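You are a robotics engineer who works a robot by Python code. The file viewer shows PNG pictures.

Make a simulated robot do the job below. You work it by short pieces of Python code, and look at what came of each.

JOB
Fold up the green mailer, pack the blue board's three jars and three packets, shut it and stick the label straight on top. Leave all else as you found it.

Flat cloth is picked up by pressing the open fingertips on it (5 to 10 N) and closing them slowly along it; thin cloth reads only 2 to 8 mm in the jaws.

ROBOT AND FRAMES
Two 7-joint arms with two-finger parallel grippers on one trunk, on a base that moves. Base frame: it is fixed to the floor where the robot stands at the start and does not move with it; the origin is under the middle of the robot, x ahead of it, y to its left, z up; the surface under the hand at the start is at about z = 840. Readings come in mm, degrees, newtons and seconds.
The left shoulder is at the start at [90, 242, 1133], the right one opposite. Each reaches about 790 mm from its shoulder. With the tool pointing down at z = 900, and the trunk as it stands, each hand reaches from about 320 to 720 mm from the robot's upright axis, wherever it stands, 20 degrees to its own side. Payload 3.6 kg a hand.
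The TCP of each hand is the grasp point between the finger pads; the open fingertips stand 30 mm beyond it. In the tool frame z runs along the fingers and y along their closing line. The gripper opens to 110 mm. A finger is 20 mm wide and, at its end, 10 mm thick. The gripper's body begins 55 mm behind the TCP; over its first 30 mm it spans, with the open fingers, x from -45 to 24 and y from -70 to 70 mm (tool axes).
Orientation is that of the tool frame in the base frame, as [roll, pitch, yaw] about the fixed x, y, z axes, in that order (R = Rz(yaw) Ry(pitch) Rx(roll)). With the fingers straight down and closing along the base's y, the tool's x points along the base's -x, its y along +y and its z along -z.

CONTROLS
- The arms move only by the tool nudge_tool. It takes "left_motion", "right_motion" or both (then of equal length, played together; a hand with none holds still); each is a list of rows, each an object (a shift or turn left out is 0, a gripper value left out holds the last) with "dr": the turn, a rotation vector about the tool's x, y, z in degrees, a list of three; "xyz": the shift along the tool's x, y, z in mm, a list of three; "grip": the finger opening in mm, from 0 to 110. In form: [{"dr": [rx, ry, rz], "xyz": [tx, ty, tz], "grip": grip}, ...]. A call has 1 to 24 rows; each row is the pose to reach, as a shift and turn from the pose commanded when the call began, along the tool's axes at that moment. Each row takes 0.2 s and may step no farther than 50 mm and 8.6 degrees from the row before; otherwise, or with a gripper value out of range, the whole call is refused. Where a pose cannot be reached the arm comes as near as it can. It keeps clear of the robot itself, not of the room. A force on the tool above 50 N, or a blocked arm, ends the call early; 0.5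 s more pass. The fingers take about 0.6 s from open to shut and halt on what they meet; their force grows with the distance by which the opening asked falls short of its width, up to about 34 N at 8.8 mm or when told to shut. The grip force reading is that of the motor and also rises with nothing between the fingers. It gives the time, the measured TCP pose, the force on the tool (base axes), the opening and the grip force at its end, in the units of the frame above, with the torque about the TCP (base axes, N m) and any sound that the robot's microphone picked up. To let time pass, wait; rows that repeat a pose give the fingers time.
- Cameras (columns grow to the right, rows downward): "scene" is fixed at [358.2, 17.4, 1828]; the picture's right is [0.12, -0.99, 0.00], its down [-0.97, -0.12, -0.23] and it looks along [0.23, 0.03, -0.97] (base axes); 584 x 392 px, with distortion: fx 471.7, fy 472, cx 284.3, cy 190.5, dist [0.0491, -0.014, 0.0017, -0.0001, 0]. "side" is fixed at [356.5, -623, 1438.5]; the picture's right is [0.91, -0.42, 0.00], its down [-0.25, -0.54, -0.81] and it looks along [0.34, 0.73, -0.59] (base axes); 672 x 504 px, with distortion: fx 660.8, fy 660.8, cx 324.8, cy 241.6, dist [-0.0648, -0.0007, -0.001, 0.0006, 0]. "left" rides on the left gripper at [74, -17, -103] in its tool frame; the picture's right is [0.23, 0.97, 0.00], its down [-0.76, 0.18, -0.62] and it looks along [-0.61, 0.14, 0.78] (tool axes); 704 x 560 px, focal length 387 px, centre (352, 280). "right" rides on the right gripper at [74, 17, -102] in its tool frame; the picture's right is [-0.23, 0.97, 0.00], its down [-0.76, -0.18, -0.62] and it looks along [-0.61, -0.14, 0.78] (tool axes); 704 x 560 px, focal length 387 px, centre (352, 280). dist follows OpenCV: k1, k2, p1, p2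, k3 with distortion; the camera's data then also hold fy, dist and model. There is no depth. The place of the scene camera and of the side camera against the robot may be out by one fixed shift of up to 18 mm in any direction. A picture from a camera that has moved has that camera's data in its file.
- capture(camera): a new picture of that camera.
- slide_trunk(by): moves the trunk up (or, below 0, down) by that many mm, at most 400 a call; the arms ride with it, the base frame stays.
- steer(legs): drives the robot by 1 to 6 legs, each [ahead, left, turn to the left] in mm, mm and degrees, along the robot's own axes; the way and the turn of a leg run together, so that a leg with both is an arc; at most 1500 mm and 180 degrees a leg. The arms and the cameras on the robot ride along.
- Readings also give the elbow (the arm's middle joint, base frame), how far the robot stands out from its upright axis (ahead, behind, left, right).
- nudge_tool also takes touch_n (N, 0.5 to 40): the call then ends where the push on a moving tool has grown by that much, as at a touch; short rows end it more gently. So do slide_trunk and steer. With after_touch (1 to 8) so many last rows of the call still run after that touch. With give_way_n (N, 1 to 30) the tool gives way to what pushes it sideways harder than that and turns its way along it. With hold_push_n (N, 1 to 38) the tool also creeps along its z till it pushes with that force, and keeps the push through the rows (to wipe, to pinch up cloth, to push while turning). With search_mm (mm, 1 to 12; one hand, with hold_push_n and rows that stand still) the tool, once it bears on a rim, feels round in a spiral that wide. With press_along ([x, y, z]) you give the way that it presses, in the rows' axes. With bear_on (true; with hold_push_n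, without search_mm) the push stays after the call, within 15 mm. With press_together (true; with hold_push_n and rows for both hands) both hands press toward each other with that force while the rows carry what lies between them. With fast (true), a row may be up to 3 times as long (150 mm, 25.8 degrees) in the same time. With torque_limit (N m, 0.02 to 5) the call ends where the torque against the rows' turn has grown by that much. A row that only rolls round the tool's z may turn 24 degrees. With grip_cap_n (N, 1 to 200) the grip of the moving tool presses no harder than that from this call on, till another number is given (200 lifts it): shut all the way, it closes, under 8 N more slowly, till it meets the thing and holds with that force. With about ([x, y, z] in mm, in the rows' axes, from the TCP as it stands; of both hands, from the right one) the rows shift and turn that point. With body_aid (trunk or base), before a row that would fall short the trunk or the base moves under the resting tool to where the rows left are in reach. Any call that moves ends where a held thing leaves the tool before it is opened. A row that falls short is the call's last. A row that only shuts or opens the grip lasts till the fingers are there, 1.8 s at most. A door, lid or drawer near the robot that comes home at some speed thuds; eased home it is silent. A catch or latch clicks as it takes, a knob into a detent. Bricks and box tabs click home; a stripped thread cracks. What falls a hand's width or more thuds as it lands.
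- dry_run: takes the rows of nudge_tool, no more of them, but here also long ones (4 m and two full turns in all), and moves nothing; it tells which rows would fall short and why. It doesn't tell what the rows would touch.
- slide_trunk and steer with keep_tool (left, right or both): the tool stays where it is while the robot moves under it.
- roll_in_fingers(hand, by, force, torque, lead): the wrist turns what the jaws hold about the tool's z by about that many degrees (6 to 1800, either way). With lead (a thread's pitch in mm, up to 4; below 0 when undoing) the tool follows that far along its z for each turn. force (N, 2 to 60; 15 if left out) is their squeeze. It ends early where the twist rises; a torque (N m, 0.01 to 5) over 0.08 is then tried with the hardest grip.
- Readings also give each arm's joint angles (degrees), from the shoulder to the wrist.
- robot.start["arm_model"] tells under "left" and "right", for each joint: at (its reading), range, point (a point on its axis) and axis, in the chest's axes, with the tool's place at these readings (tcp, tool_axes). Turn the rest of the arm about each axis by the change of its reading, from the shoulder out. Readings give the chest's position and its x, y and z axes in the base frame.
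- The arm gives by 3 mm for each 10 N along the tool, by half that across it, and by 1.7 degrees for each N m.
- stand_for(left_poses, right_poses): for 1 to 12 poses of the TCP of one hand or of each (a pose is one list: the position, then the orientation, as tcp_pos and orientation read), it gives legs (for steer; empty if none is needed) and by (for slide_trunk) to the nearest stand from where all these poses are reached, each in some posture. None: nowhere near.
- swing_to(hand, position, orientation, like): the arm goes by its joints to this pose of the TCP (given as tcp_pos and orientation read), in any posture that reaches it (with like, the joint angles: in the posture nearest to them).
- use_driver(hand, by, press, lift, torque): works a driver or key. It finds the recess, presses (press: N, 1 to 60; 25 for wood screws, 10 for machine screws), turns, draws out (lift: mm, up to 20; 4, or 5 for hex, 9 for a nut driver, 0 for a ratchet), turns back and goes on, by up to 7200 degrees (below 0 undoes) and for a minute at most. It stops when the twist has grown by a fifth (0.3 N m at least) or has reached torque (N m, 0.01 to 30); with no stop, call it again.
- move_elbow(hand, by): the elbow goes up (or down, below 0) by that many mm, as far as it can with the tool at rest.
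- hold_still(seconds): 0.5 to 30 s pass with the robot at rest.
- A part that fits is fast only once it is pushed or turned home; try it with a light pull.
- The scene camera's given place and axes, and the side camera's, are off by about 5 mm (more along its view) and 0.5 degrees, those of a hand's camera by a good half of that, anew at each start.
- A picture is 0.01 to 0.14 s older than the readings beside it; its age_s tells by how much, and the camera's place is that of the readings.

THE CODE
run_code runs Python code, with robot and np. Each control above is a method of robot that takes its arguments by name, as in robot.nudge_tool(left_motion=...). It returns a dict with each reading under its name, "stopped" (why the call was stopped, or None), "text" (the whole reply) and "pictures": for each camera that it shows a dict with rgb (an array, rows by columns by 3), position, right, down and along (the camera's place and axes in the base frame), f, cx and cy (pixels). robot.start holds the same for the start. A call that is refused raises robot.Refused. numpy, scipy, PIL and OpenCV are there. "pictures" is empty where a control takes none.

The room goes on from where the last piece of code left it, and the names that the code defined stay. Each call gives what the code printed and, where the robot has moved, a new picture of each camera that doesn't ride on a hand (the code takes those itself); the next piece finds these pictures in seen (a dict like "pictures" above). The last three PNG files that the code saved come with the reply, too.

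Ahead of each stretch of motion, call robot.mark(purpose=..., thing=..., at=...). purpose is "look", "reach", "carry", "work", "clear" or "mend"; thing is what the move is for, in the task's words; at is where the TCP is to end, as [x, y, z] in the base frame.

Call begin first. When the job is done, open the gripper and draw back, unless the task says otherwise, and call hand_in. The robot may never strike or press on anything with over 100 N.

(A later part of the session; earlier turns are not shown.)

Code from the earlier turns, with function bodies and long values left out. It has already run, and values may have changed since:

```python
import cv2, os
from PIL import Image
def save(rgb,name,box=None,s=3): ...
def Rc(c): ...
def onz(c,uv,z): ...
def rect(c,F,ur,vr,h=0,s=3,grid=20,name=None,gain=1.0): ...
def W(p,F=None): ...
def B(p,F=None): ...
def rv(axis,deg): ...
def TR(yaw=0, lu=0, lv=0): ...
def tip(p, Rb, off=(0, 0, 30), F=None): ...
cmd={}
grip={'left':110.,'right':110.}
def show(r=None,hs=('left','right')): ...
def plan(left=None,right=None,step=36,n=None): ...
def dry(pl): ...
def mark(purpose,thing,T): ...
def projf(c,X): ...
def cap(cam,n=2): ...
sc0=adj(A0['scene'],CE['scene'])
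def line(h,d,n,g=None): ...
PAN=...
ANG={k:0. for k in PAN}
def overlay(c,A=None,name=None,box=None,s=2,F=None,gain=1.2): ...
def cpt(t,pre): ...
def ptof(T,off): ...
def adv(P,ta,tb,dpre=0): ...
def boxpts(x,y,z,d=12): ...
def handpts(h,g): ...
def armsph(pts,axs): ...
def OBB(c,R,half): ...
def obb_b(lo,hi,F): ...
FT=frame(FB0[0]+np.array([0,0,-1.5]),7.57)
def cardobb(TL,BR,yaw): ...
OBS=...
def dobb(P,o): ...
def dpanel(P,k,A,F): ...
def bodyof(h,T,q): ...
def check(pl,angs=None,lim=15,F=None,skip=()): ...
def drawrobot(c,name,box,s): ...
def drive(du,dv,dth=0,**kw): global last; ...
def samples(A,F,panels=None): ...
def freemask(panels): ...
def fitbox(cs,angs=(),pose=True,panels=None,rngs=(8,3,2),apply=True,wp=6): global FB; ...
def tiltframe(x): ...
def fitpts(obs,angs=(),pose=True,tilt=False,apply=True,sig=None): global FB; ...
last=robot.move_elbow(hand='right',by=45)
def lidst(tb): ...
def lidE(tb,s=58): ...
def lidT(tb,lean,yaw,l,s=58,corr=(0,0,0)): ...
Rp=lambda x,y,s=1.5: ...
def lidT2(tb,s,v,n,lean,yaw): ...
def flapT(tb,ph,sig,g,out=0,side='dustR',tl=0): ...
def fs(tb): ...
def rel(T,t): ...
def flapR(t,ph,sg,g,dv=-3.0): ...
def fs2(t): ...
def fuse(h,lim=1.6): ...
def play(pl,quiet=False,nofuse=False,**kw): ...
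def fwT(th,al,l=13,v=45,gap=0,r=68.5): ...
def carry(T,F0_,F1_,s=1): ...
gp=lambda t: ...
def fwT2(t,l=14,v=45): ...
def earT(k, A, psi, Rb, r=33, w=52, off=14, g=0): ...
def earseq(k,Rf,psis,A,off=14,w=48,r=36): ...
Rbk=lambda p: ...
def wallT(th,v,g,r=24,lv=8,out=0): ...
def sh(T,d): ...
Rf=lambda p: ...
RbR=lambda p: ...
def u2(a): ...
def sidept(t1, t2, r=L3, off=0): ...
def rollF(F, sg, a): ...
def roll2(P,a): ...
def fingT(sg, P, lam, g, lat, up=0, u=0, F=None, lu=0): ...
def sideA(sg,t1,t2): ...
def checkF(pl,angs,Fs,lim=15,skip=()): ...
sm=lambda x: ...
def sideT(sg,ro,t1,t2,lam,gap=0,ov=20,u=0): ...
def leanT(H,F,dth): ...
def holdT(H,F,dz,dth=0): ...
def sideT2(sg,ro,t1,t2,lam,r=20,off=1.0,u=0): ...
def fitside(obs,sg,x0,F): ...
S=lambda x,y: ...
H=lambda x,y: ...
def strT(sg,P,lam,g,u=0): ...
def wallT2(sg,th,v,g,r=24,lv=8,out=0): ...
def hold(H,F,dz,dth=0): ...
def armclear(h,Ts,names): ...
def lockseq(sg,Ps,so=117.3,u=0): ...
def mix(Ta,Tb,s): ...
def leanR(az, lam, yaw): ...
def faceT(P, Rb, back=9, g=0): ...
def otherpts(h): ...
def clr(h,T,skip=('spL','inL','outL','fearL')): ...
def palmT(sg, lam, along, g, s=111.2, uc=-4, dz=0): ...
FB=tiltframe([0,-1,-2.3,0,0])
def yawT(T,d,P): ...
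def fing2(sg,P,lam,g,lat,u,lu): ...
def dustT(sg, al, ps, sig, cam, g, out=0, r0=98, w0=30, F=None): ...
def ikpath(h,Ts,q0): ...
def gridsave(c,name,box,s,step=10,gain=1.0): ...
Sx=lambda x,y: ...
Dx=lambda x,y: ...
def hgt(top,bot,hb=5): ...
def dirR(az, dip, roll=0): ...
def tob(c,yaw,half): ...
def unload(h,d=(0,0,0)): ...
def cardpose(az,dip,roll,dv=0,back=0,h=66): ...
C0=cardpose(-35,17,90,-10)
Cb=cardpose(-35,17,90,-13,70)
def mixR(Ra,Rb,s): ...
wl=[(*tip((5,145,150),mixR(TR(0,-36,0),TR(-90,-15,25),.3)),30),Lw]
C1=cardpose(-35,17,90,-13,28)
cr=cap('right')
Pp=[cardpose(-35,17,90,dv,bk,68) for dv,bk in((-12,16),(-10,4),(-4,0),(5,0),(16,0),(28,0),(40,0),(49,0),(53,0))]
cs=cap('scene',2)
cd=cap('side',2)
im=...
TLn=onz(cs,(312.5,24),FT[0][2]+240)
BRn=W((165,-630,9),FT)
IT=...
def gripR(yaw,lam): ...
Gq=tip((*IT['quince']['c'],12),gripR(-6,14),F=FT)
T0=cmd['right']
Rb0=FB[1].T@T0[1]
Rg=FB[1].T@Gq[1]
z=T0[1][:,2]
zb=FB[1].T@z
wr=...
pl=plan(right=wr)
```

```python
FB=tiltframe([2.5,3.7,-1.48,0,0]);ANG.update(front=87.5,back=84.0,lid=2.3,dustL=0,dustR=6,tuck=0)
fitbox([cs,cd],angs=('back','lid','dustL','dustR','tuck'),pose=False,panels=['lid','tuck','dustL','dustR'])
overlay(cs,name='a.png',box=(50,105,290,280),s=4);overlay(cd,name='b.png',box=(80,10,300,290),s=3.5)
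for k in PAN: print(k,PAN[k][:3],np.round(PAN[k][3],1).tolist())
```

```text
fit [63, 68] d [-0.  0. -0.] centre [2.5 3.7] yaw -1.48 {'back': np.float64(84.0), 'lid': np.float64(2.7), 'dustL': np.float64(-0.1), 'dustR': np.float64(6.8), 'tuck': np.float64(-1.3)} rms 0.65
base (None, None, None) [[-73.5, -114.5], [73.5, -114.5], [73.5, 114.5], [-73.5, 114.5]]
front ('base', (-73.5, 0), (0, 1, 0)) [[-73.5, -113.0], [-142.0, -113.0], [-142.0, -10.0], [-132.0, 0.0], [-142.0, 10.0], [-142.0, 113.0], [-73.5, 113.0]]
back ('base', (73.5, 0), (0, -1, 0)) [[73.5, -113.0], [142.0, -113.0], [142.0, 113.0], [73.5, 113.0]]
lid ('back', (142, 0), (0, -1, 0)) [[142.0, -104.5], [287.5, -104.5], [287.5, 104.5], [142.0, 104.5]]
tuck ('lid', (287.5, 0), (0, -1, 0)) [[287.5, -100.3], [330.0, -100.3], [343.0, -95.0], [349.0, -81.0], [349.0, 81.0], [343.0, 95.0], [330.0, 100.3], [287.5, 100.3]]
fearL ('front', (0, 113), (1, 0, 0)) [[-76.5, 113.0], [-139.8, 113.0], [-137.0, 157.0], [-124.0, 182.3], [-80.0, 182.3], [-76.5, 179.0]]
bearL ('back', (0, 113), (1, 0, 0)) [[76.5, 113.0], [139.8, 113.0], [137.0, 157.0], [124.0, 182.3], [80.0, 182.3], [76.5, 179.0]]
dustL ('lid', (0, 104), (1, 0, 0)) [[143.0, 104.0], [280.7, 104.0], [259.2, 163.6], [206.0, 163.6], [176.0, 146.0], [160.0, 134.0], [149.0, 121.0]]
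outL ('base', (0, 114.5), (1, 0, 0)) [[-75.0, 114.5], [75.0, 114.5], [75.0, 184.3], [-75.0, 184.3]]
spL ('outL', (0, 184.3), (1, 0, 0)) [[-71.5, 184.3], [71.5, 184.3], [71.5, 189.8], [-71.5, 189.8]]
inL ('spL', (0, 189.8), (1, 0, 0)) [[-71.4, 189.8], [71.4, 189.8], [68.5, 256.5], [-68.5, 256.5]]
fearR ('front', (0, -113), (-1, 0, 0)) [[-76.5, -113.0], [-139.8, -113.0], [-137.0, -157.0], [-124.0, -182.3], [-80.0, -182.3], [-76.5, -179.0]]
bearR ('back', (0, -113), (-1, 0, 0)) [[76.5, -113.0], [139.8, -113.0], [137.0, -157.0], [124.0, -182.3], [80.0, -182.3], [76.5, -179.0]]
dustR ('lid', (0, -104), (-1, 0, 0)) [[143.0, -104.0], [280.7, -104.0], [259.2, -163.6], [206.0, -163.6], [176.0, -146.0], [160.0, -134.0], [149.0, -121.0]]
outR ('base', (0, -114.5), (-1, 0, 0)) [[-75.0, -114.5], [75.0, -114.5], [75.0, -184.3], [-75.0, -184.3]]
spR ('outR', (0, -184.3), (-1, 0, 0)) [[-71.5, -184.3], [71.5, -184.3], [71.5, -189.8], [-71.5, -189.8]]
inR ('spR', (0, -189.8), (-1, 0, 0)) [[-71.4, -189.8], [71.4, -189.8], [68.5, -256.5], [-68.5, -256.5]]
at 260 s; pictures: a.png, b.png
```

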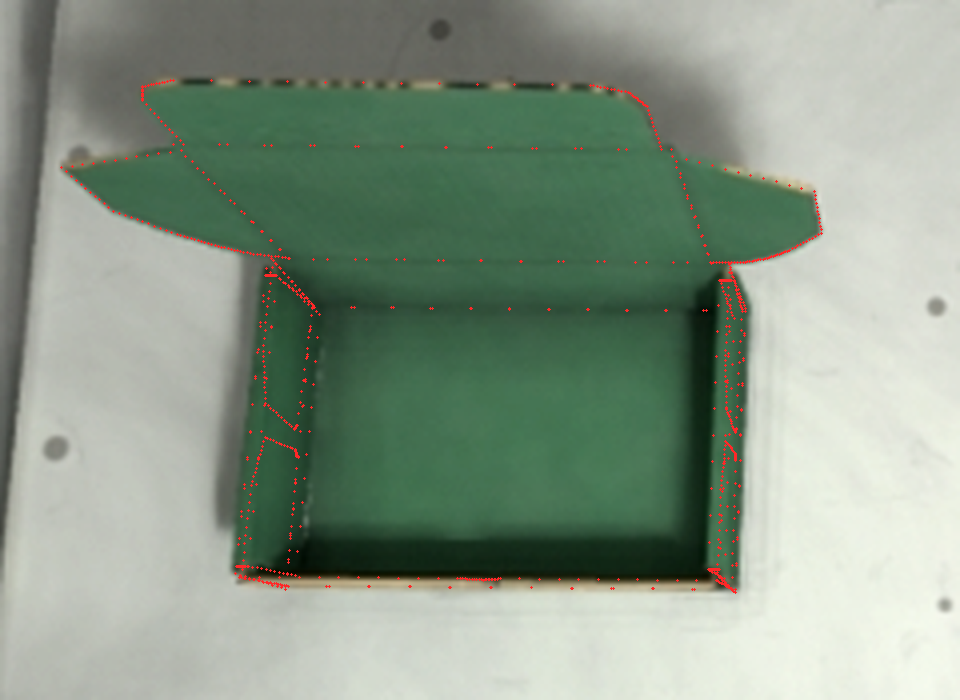

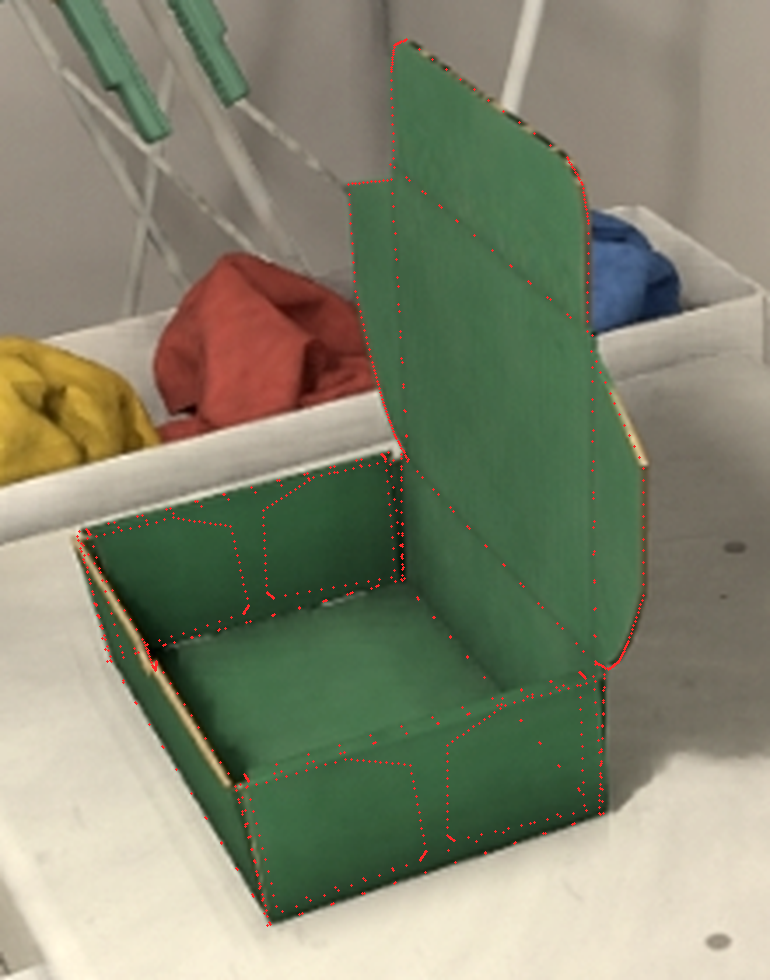

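```python
def drawitem(c,name,polys,s=1.5,box=None,gain=1.0):
    im=Image.fromarray(np.clip(c['rgb']*gain,0,255).astype(np.uint8));box=box or (0,0,im.width,im.height)
    im=np.array(im.crop(box).resize((int((box[2]-box[0])*s),int((box[3]-box[1])*s)),Image.LANCZOS))
    for X in polys:
        X=np.array(X);Y=np.vstack([np.linspace(a,b,max(2,int(np.linalg.norm(a-b)/3))) for a,b in zip(X,np.roll(X,-1,0))]);Y=Y[(Y-c['position'])@Rc(c)[2]>20]
        if len(Y):
            for q in (projf(c,Y)-box[:2])*s:
                if np.abs(q).max()<5000: cv2.circle(im,(int(q[0]),int(q[1])),1,(255,0,255),-1)
    Image.fromarray(im).save(name)
def rectpoly(c,yaw,L,Wd,h,F): 
    Rz=rv([0,0,1],yaw);return [W(np.array([c[0],c[1],h])+Rz@np.array([a*L/2,b*Wd/2,0]),F) for a,b in((1,1),(1,-1),(-1,-1),(-1,1))]
def circpoly(c,r,h,F): return [W((c[0]+r*np.cos(t),c[1]+r*np.sin(t),h),F) for t in np.linspace(0,2*np.pi,33)[:-1]]
def boardpolys():
    P=[rectpoly(IT['quince']['c'],-6,90,42,25,FT),rectpoly(IT['mint']['c'],47.3,60,45,26.5,FT),rectpoly(IT['walnuts']['c'],-48,70,49,29,FT)]
    return P+[circpoly(IT[j]['c'],20.75,46.5,FT) for j in('sloe','apricot','cherry')]
Gq=tip((*IT['quince']['c'],12),gripR(-6,14),F=FT)
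T0=cmd['right'];Rb0=FB[1].T@T0[1];Rg=FB[1].T@Gq[1];zb=FB[1].T@T0[1][:,2]
wr=[(*sh(T0,-zb*18+[0,-6,3]),0),(*tip((165,-628,90),mixR(Rb0,Rg,.22)),15),(*tip((112,-590,95),mixR(Rb0,Rg,.7)),50),(*sh(Gq,(-6,0,45)),62)]
pl=plan(right=wr);mark('reach','quince packet',Gq);play(pl)
cr=cap('right');drawitem(cr,'a.png',boardpolys())
```

```text
t 263.5 stopped: None
   left tip [ 33.  196.8 215.2] z [0.26, -0.41, -0.87] F [-0.1 -0.3 -0.4] w 30.3 gf 0.0 q [101, 36, -66, 85, 130, -104, -14] dcmd [-0.2  0.6  0.1]
   right tip [  77.9 -571.7   57.1] z [0.24, -0.02, -0.97] F [ 0.7 -0.1 -0.3] w 61.4 gf 0.1 q [89, 76, -76, 64, 113, -92, 29] dcmd [0.4 0.3 0.1]
   >> right joints allow a turn about the tool's z of: [140.0, -200.0] | stops so far: 1, the hardest at 76 N
at 264 s; pictures: scene, side, a.png
```

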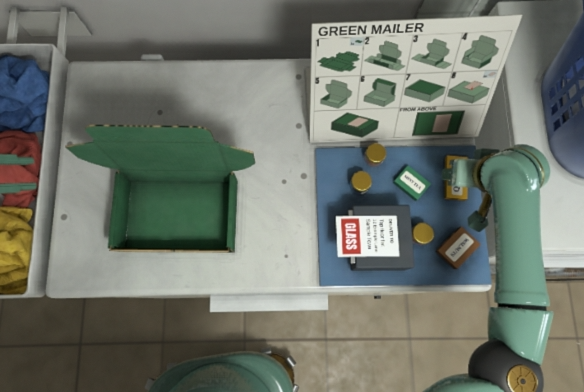

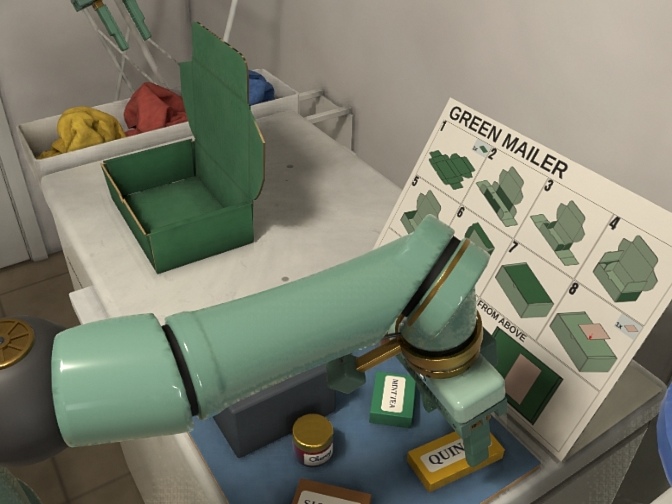

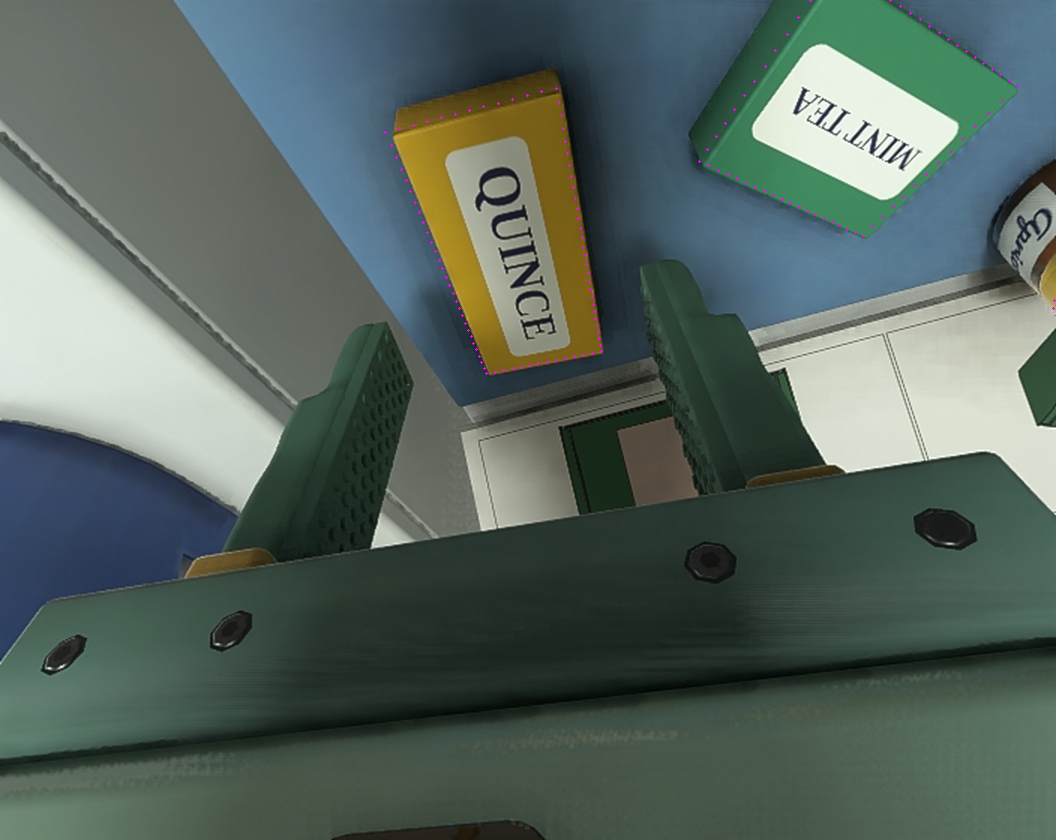

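```python
for px in((397,110),(553,70)): print([B(onz(cr,np.array(px)/1.5,FT[0][2]+h),FT).round(1) for h in(4,6,8)])
for px in((394,135),(560,92),(602,353),(488,375)): print([B(onz(cr,np.array(px)/1.5,FT[0][2]+h),FT).round(1) for h in(23,25)])
def grab(G,g0,n=4,cap_n=14):
    pl=plan(right=[(*G,g0)],n=n);pl['right'].append((*G,0));return play(pl,grip_cap_n=cap_n,nofuse=True)
IT['quince']['c']=(71,-569.5);Gq=tip((*IT['quince']['c'],12),gripR(-6,14),F=FT)
grab(Gq,60);del OBS['quince']
def placeT(G,it,dest,yaw_to,hb=7,hd=2.3):
    # where the hand must be so that the item (gripped at G) stands at dest in the tray
    c=W((*IT[it]['c'],hb),FT);yawB=np.degrees(np.arctan2(FB[1][1,0],FB[1][0,0])-np.arctan2(FT[1][1,0],FT[1][0,0]))
    Rz=rv([0,0,1],yaw_to+yawB-IT[it]['yaw']);return W((*dest,hd))+Rz@(G[0]-c),Rz@G[1]
Pq=placeT(Gq,'quince',(-20,-38),90)
Ra=FB[1].T@Gq[1];Rb=FB[1].T@Pq[1]
wr=[sh(Gq,(0,0,30)),tip((72,-520,105),mixR(Ra,Rb,.15)),tip((45,-350,135),mixR(Ra,Rb,.55)),tip((-8,-150,125),mixR(Ra,Rb,.95)),sh(Pq,(0,-8,100)),sh(Pq,(0,0,60))]
pl=plan(right=wr);pl['right']=[(T[0],T[1],42) for T in pl['right']]+[(*Pq,50)];check(pl,lim=25);dry(pl)
```

```text
[array([  28.3, -587.6,    4. ]), array([  27.5, -587. ,    6. ]), array([  26.8, -586.4,    8. ])]
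[array([  33., -545.,    4.]), array([  32.2, -545. ,    6. ]), array([  31.4, -544.9,    8. ])]
[array([  26.2, -585.6,   23. ]), array([  25.4, -585. ,   25. ])]
[array([  30.5, -544.3,   23. ]), array([  29.6, -544.2,   25. ])]
[array([ 121. , -554.3,   23. ]), array([ 118.8, -554.1,   25. ])]
[array([ 116.5, -596.4,   23. ]), array([ 114.4, -595.7,   25. ])]
t 266.0 stopped: None
   left tip [ 32.6 196.9 215.3] z [0.25, -0.41, -0.87] F [-0.7 -0.  -0.5] w 30.3 gf 0.0 q [101, 36, -66, 85, 130, -104, -14] dcmd [-0.5  0.8  0.2]
   right tip [  83.5 -570.7    9.9] z [0.24, -0.02, -0.97] F [-1.   0.2  1.8] w 41.5 gf 13.0 q [84, 73, -77, 61, 111, -84, 25] dcmd [ 0.3  0.5 -2.1]
   >> right joints allow a turn about the tool's z of: [150.0, -190.0] | stops so far: 1, the hardest at 76 N
CHECK n=22: right/f+/table 5@21; right/f+/board 16@0; right/f+/mint 22@0; right/f-/table 5@21; right/f-/board 16@0; right/f+/front 11@21; right/f+/base 3@21; right/f-/base 3@21; right/body/front 14@21 {'right': [83, 34, -77, 101, 109, -98, 13]}
DRY: every row is in reach
at 266 s; pictures: scene, side
```

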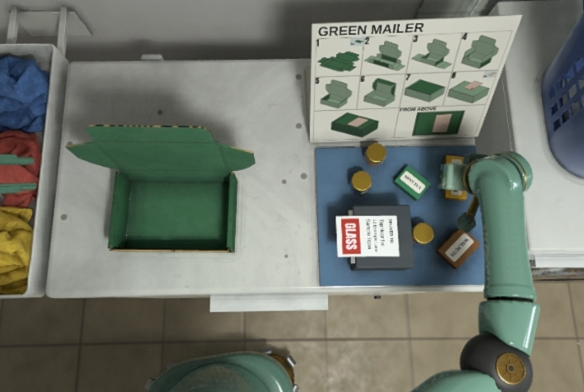

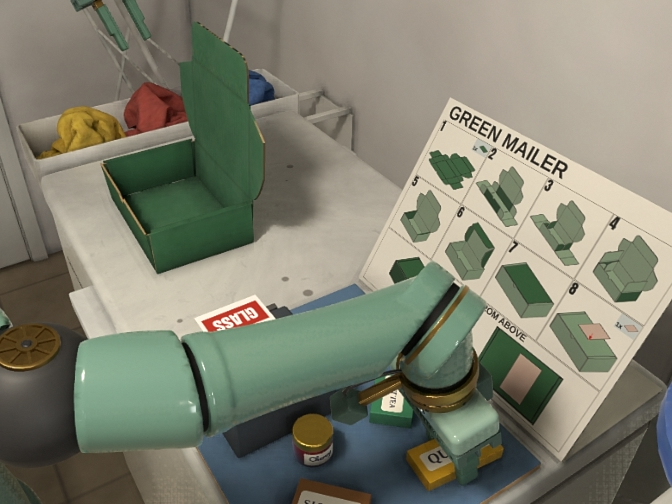

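```python
Pq=placeT(Gq,'quince',(-19,-38),90,hb=8.5)
wr=[sh(Gq,(0,0,30)),tip((72,-520,100),mixR(Ra,Rb,.15)),tip((45,-350,125),mixR(Ra,Rb,.55)),tip((-8,-150,118),mixR(Ra,Rb,.95)),sh(Pq,(0,-12,98)),sh(Pq,(0,0,55)),sh(Pq,(0,0,20)),Pq]
pl=plan(right=wr);print([np.round(B(T[0]+T[1][:,2]*30)).tolist() for T in pl['right']])
mark('carry','quince packet',Pq);play(pl,nofuse=True)
cr=cap('right');overlay(cr,name='a.png',s=1.5,gain=1)
```

```text
[[83.0, -571.0, 23.0], [83.0, -571.0, 46.0], [79.0, -552.0, 77.0], [73.0, -523.0, 99.0], [68.0, -498.0, 107.0], [64.0, -471.0, 113.0], [60.0, -443.0, 118.0], [56.0, -414.0, 122.0], [51.0, -385.0, 124.0], [46.0, -355.0, 125.0], [39.0, -324.0, 125.0], [30.0, -291.0, 124.0], [20.0, -258.0, 123.0], [10.0, -224.0, 122.0], [1.0, -190.0, 120.0], [-7.0, -156.0, 118.0], [-12.0, -119.0, 116.0], [-17.0, -79.0, 112.0], [-19.0, -52.0, 105.0], [-19.0, -40.0, 77.0], [-19.0, -38.0, 40.0], [-19.0, -38.0, 16.0], [-19.0, -38.0, 6.0]]
t 270.9 stopped: None
   left tip [ 33.  197.1 215.2] z [0.26, -0.41, -0.87] F [0.8 0.  1.4] w 30.3 gf 0.1 q [101, 36, -66, 85, 130, -104, -13] dcmd [-0.1  0.9  0.1]
   right tip [-17.8 -36.8   7.4] z [0.0, 0.24, -0.97] F [ 0.   0.3 -1.5] w 41.5 gf 13.1 q [85, 34, -80, 101, 110, -96, 13] dcmd [1.2 1.2 1.6]
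   >> right joints allow a turn about the tool's z of: [190.0, -190.0] | stops so far: 1, the hardest at 76 N
at 271 s; pictures: scene, side, a.png
```

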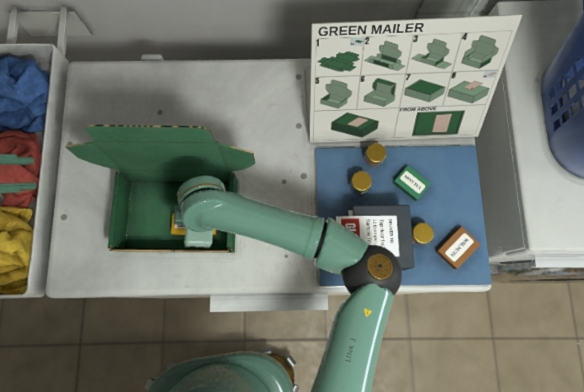

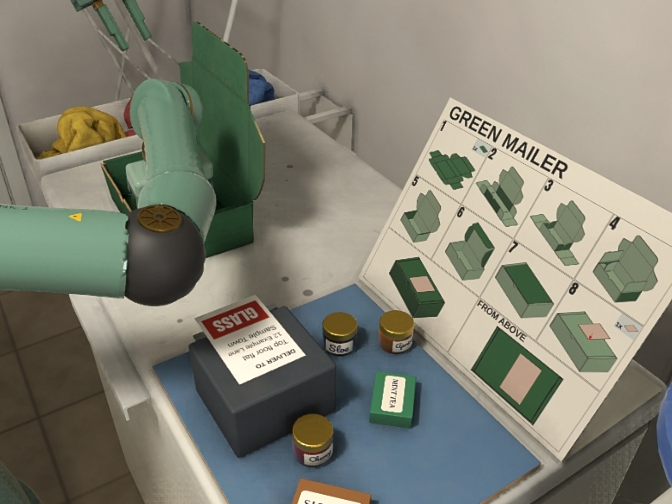

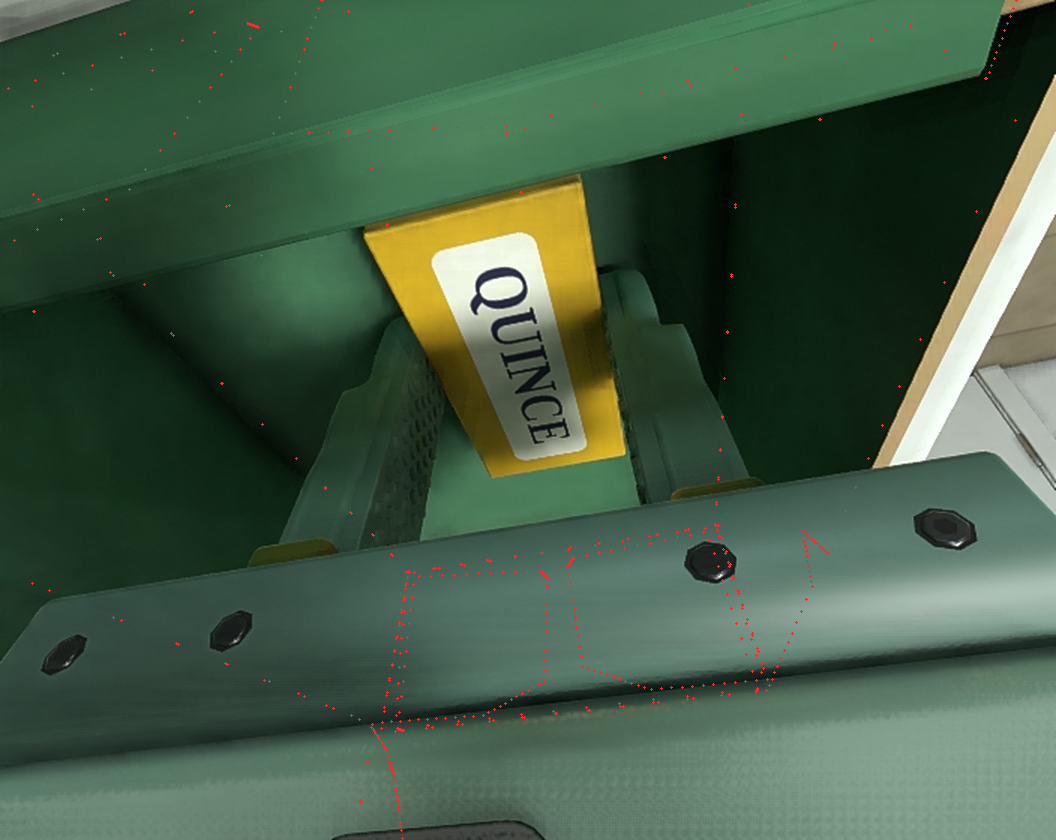

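```python
play({'right':line('right',(0,0,-5),3)},touch_n=2.5,nofuse=True)
# plan the way to the mint packet
Gm=tip((*IT['mint']['c'],13.5),gripR(-42.7,10),F=FT)
Ra=FB[1].T@cmd['right'][1];Rb=FB[1].T@Gm[1];T0=cmd['right']
wr=[(*sh(T0,(0,0,35)),52),(*sh(T0,(0,-8,88)),55),(*tip((-5,-150,112),mixR(Ra,Rb,.25)),62),(*tip((45,-340,120),mixR(Ra,Rb,.7)),72),(*tip((66,-455,95),mixR(Ra,Rb,.98)),78),(*sh(Gm,(0,0,45)),78)]
pl=plan(right=wr);pl['right']+=[(*Gm,78)];check(pl,lim=25);dry(pl);armclear('right',pl['right'],['stand','label','card','table'])
```

```text
t 272.2 stopped: stopped in row 3 (right hand): the force on the tool changed by as much as was asked; the commanded pose now lies on the row's line, as far along as the tool got
   left tip [ 33.  197.1 215.1] z [0.26, -0.41, -0.87] F [ 0.4  0.1 -0.3] w 30.3 gf 0.1 q [101, 36, -66, 85, 130, -104, -13] dcmd [-0.1  0.9 -0. ]
   right tip [-20.  -36.    4.1] z [-0.0, 0.24, -0.97] F [-0.5 -0.  -0.5] w 41.5 gf 13.6 q [84, 34, -80, 100, 109, -96, 13] dcmd [0. 0. 0.]
   >> right joints allow a turn about the tool's z of: [190.0, -190.0] | stops so far: 1, the hardest at 76 N | stopped in row 3 (right hand): the force on the tool changed by as much as was asked; the commanded pose now lies on the row's line, as far along as the tool got
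CHECK n=27: right/f+/table 12@26; right/f+/base 11@0; right/f-/table 12@26; right/f-/base 11@0; right/body/front 21@0; right/f+/front 12@1; right/f-/stand 21@22; right/f+/apricot 9@26; right/f+/board 7@26; right/f+/mint 11@26; right/f-/board 7@26; right/f-/mint 11@26; right/body/stand 16@26 {'right': [96, 71, -93, 79, 108, -92, 87]}
DRY: every row is in reach
right ['stand', 'label', 'card', 'table'] [ 50  64 143 130] end [50, 64, 143, 132] elbow [-249.3 -499.9  270.6]
at 272 s; pictures: scene, side
```

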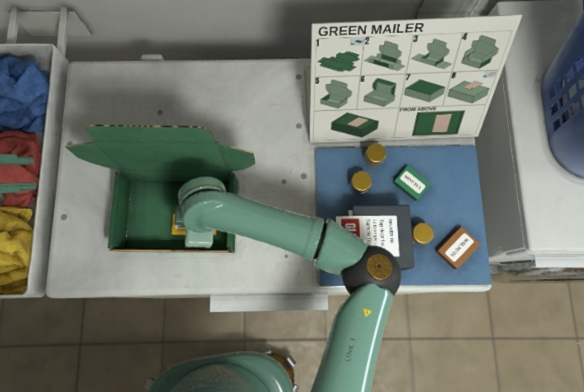

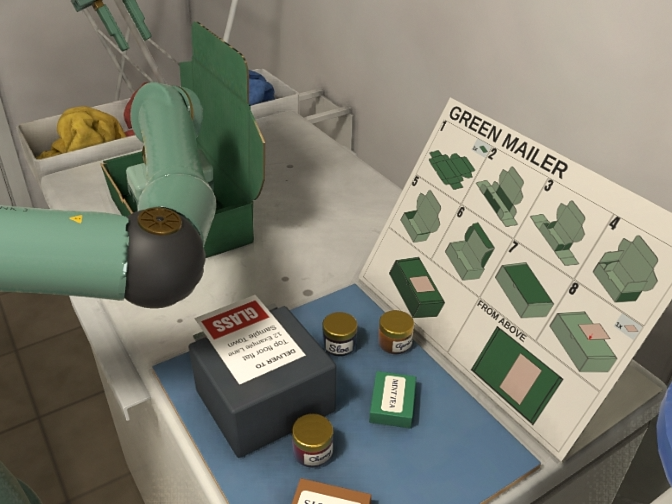

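```python
def letgo(name,g,up,n=4,side=(0,0)):
    T0=cmd['right'];grip['right']=g;pl=plan(right=[(*sh(T0,(0,0,up*.4)),g),(*sh(T0,(side[0],side[1],up)),g)],n=n);pl['right']=[(*T0[:2],g)]+pl['right']
    mark('clear',name,pl['right'][-1]);return play(pl,quiet=True)
letgo('quince packet',52,88,side=(0,-8));show(hs=('right',))
cr=cap('right')
wr=[(*tip((-5,-150,112),mixR(Ra,Rb,.25)),60),(*tip((45,-340,120),mixR(Ra,Rb,.7)),72),(*tip((68,-458,92),mixR(Ra,Rb,.98)),78),(*sh(Gm,(0,0,40)),78),(*sh(Gm,(0,0,15)),78),(*Gm,78)]
pl=plan(right=wr);pl['right'].append((*Gm,0));print(len(pl['right']))
mark('reach','mint tea packet',Gm);play(pl,nofuse=True);del OBS['mint']
drawitem(cr,'a.png',[rectpoly((-19,-38),90,90,42,18,FB)]);cr=cap('right');drawitem(cr,'b.png',boardpolys())
```

```text
t 273.8 stopped: None
   right tip [-19.2 -47.2  89.5] z [0.0, 0.24, -0.97] F [0.3 0.6 0.2] w 52.5 gf 0.0 q [95, 36, -78, 103, 123, -103, 18] dcmd [ 0.4 -1.6 -1.3]
   >> right joints allow a turn about the tool's z of: [200.0, -220.0] | stops so far: 1, the hardest at 76 N
25
t 281.1 stopped: None
   left tip [ 33.  196.9 214.8] z [0.25, -0.41, -0.88] F [-0.1  0.  -0.1] w 30.3 gf 0.1 q [101, 36, -66, 85, 129, -104, -14] dcmd [-0.1  0.7 -0.3]
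   right tip [  73.2 -479.6   10.8] z [0.13, -0.11, -0.98] F [ 0.2 -0.5  0.7] w 58.9 gf 11.5 q [95, 70, -92, 78, 108, -91, 87] dcmd [ 1.9  0.1 -2.7]
   >> right joints allow a turn about the tool's z of: [80.0, -260.0] | stops so far: 1, the hardest at 76 N
at 281 s; pictures: scene, side, a.png, b.png
```

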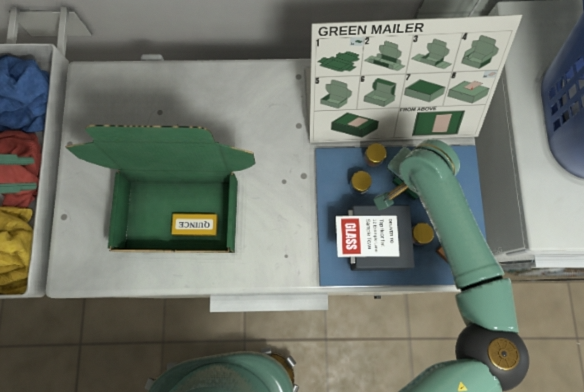

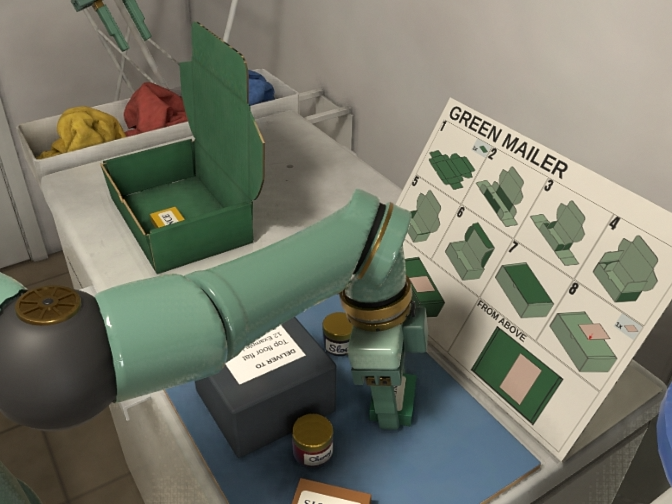

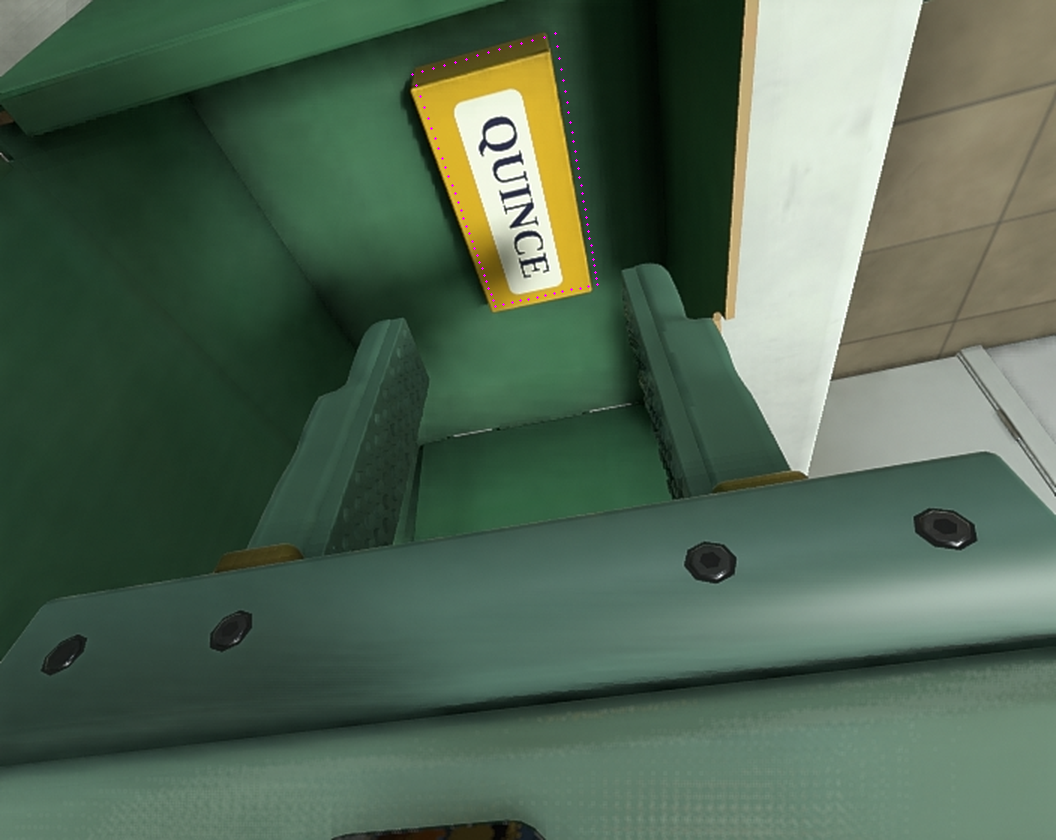

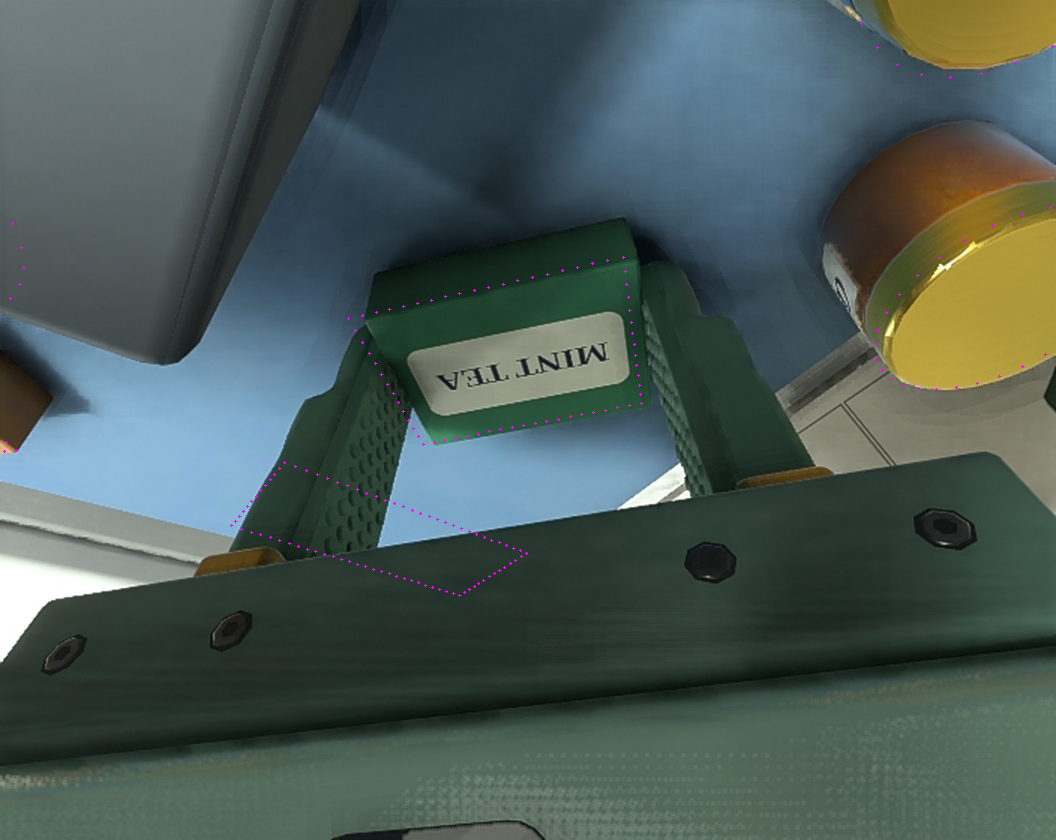

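```python
cs=cap('scene',3);rect(cs,FB,(-90,90),(-125,125),h=18,s=4,name='a.png')
fuse('right',lim=3)
Gm_=cmd['right'];print(B(Gm_[0]+Gm_[1][:,2]*30,FT))
def destT(dest,yaw,lam,htip): return tip((*dest,htip),gripR(yaw,lam))
Pm=destT((-19,-36),0,10,11.5-6+15.5-1)
Ra=FB[1].T@Gm_[1];Rb=FB[1].T@Pm[1]
wr=[sh(Gm_,(0,0,35)),tip((72,-455,95),mixR(Ra,Rb,.1)),tip((45,-330,118),mixR(Ra,Rb,.5)),tip((-8,-150,112),mixR(Ra,Rb,.95)),sh(Pm,(0,-12,80)),sh(Pm,(0,0,45)),sh(Pm,(0,0,15)),Pm]
pl=plan(right=wr);print([np.round(B(T[0]+T[1][:,2]*30)).tolist() for T in pl['right']])
check({'right':[(T[0],T[1],60) for T in pl['right']]+[(*Pm,68)]},lim=25);dry(pl)
```

```text
[  62.  -477.7   12.4]
[[72.0, -480.0, 23.0], [72.0, -480.0, 47.0], [72.0, -467.0, 83.0], [71.0, -445.0, 100.0], [66.0, -413.0, 109.0], [57.0, -377.0, 115.0], [47.0, -339.0, 118.0], [38.0, -306.0, 118.0], [28.0, -272.0, 117.0], [16.0, -239.0, 116.0], [5.0, -206.0, 115.0], [-4.0, -172.0, 113.0], [-10.0, -138.0, 111.0], [-15.0, -98.0, 109.0], [-18.0, -62.0, 104.0], [-19.0, -42.0, 92.0], [-19.0, -36.0, 55.0], [-19.0, -36.0, 30.0], [-19.0, -36.0, 20.0]]
CHECK n=20: right/f+/table 18@18; right/f+/board 16@0; right/f+/apricot 18@0; right/f-/table 18@18; right/f-/board 16@0; right/body/stand 22@0; right/f-/spR 20@19; right/f-/inR 20@19; right/f+/base 17@18; right/f-/base 17@18; right/f-/fearR 24@19 {'right': [98, 27, -95, 104, 107, -101, 118]}
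DRY: every row is in reach
at 281 s; pictures: scene, side, a.png
```

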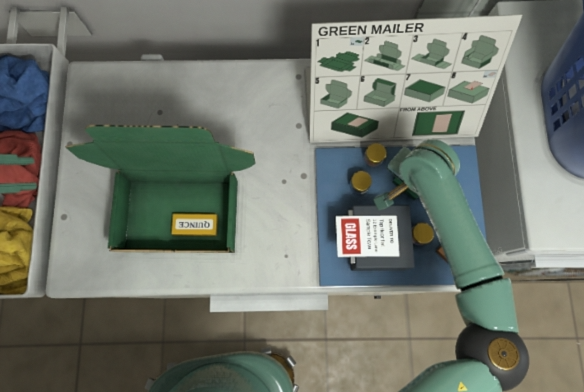

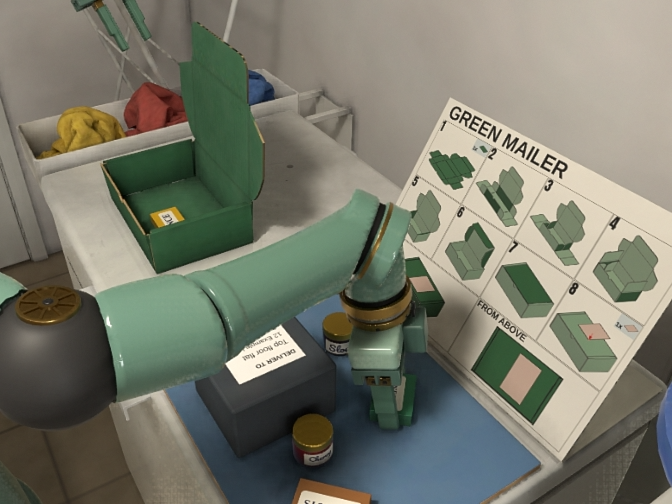

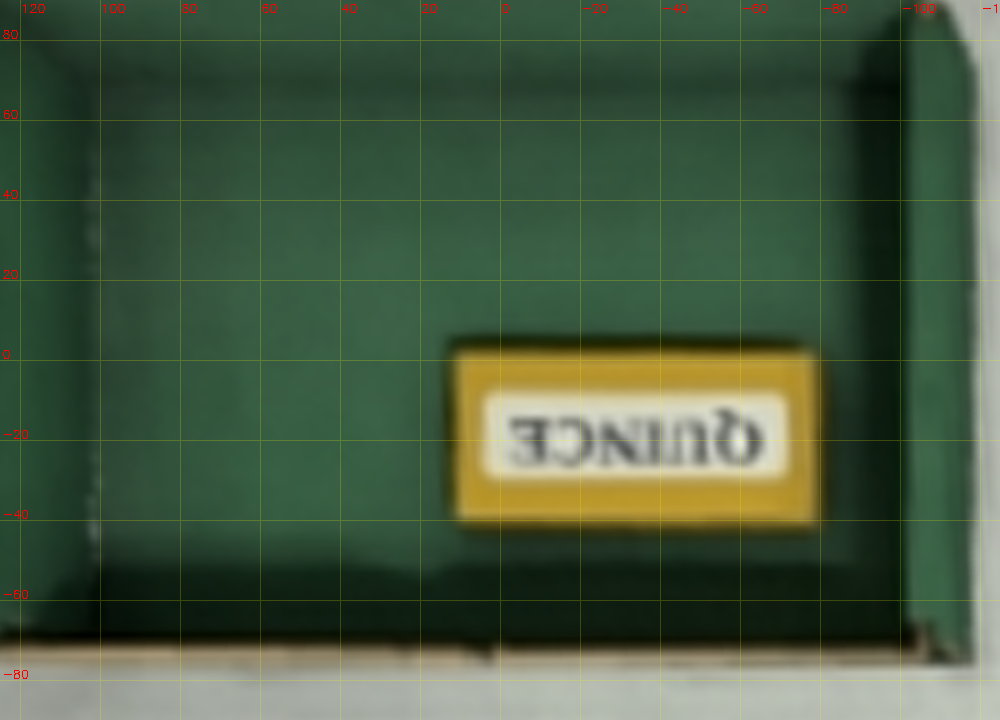

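```python
mark('carry','mint tea packet',Pm);play(pl,nofuse=True)
cr=cap('right');drawitem(cr,'a.png',[rectpoly((-19,-34),90,90,42,18,FB)],gain=1.3)
Gw=tip((*IT['walnuts']['c'],14),gripR(-48,0),F=FT)
Ra=FB[1].T@cmd['right'][1];Rb=FB[1].T@Gw[1]
wr=[(*sh(cmd['right'],(0,0,30)),68),(*sh(cmd['right'],(0,-8,75)),68),(*tip((-25,-170,122),mixR(Ra,Rb,.25)),68),(*tip((-45,-400,125),mixR(Ra,Rb,.75)),68),(*tip((-58,-535,100),mixR(Ra,Rb,.98)),68),(*sh(Gw,(0,0,45)),68),(*sh(Gw,(0,0,15)),68),(*Gw,68)]
pl=plan(right=wr);pl['right']=[(T[0],T[1],68) for T in pl['right']];check(pl,lim=25);dry(pl);armclear('right',pl['right'],['stand','label','card','table'])
```

```text
t 285.3 stopped: None
   left tip [ 33.  197.2 215.2] z [0.26, -0.41, -0.87] F [0.4 0.1 0.3] w 30.3 gf 0.2 q [101, 36, -66, 85, 130, -104, -14] dcmd [-0.1  1.   0.1]
   right tip [-20.2 -35.1  20.3] z [0.17, 0.01, -0.98] F [ 0.7 -0.3  0.4] w 58.7 gf 12.6 q [99, 27, -96, 104, 107, -100, 118] dcmd [-1.2  0.7  0.3]
   >> right joints allow a turn about the tool's z of: [60.0, -300.0] | stops so far: 1, the hardest at 76 N
CHECK n=21: right/f-/fearR 24@0; right/f-/spR 20@0; right/f-/inR 20@0; right/f+/cherry 11@20; right/f+/table 14@20; right/f+/board 9@20; right/f+/walnuts 11@19; right/f-/table 14@20; right/f-/board 9@20; right/f-/walnuts 11@19 {'right': [110, 93, -107, 88, 120, -98, 81]}
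DRY: every row is in reach
right ['stand', 'label', 'card', 'table'] [ 95 115 245 135] end [95, 115, 245, 135] elbow [-359.3 -544.1  276.8]
at 285 s; pictures: scene, side, a.png
```

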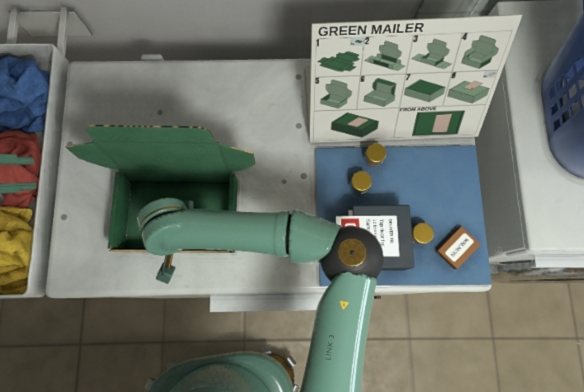

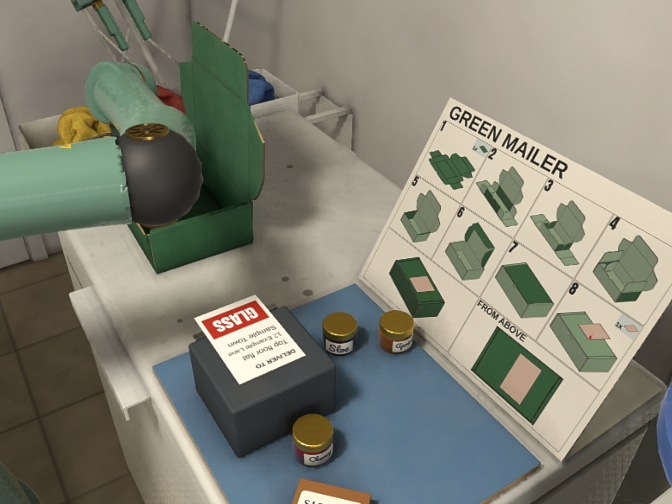

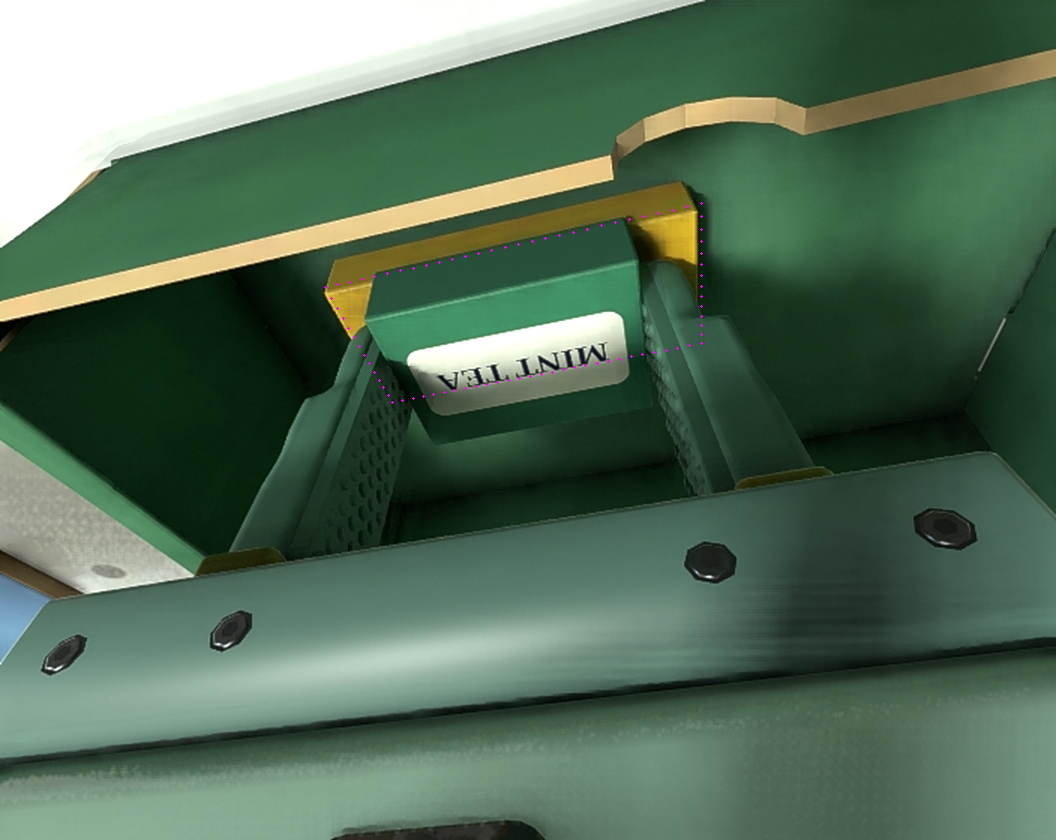

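```python
letgo('mint tea packet',68,75,side=(0,-8));show(hs=('right',))
cr=cap('right')
Gw=tip((*IT['walnuts']['c'],14.5),gripR(-48,6),F=FT);Rb=FB[1].T@Gw[1]
wr=[(*tip((-25,-170,122),mixR(Ra,Rb,.25)),68),(*tip((-45,-400,125),mixR(Ra,Rb,.75)),68),(*tip((-58,-535,100),mixR(Ra,Rb,.98)),68),(*sh(Gw,(0,0,45)),66),(*sh(Gw,(0,0,15)),66),(*Gw,66)]
pl=plan(right=wr);check(pl,lim=20);pl['right'].append((*Gw,0));print(len(pl['right']))
mark('reach','walnuts packet',Gw);play(pl,nofuse=True);del OBS['walnuts']
cs=cap('scene',3);rect(cs,FB,(-90,90),(-125,125),h=30,s=4,name='a.png');cr=cap('right');drawitem(cr,'b.png',boardpolys())
```

```text
t 287.0 stopped: None
   right tip [-19.4 -44.8  94.7] z [0.17, 0.01, -0.98] F [0.  0.1 0.2] w 67.6 gf 0.0 q [108, 29, -93, 106, 120, -106, 119] dcmd [-0.3 -0.6 -0.2]
   >> right joints allow a turn about the tool's z of: [90.0, -320.0] | stops so far: 1, the hardest at 76 N
CHECK n=19: right/f+/cherry 9@18; right/f+/board 8@18; right/f+/walnuts 10@17; right/f-/board 8@18; right/f-/walnuts 10@17; right/f+/table 13@18; right/f-/table 13@18 {'right': [111, 96, -108, 95, 112, -94, 84]}
20
t 292.5 stopped: None
   left tip [ 32.9 196.8 215.3] z [0.26, -0.41, -0.87] F [-1.1 -0.9 -0.5] w 30.3 gf 0.1 q [101, 36, -66, 85, 130, -104, -13] dcmd [-0.3  0.6  0.2]
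   right tip [ -61.7 -564.3   16.7] z [0.07, -0.08, -0.99] F [-1.   0.2 -0.5] w 48.9 gf 12.3 q [104, 96, -101, 95, 112, -94, 84] dcmd [-0.3 -0.7  2.2]
   >> right joints allow a turn about the tool's z of: [80.0, -250.0] | stops so far: 1, the hardest at 76 N
at 293 s; pictures: scene, side, a.png, b.png
```

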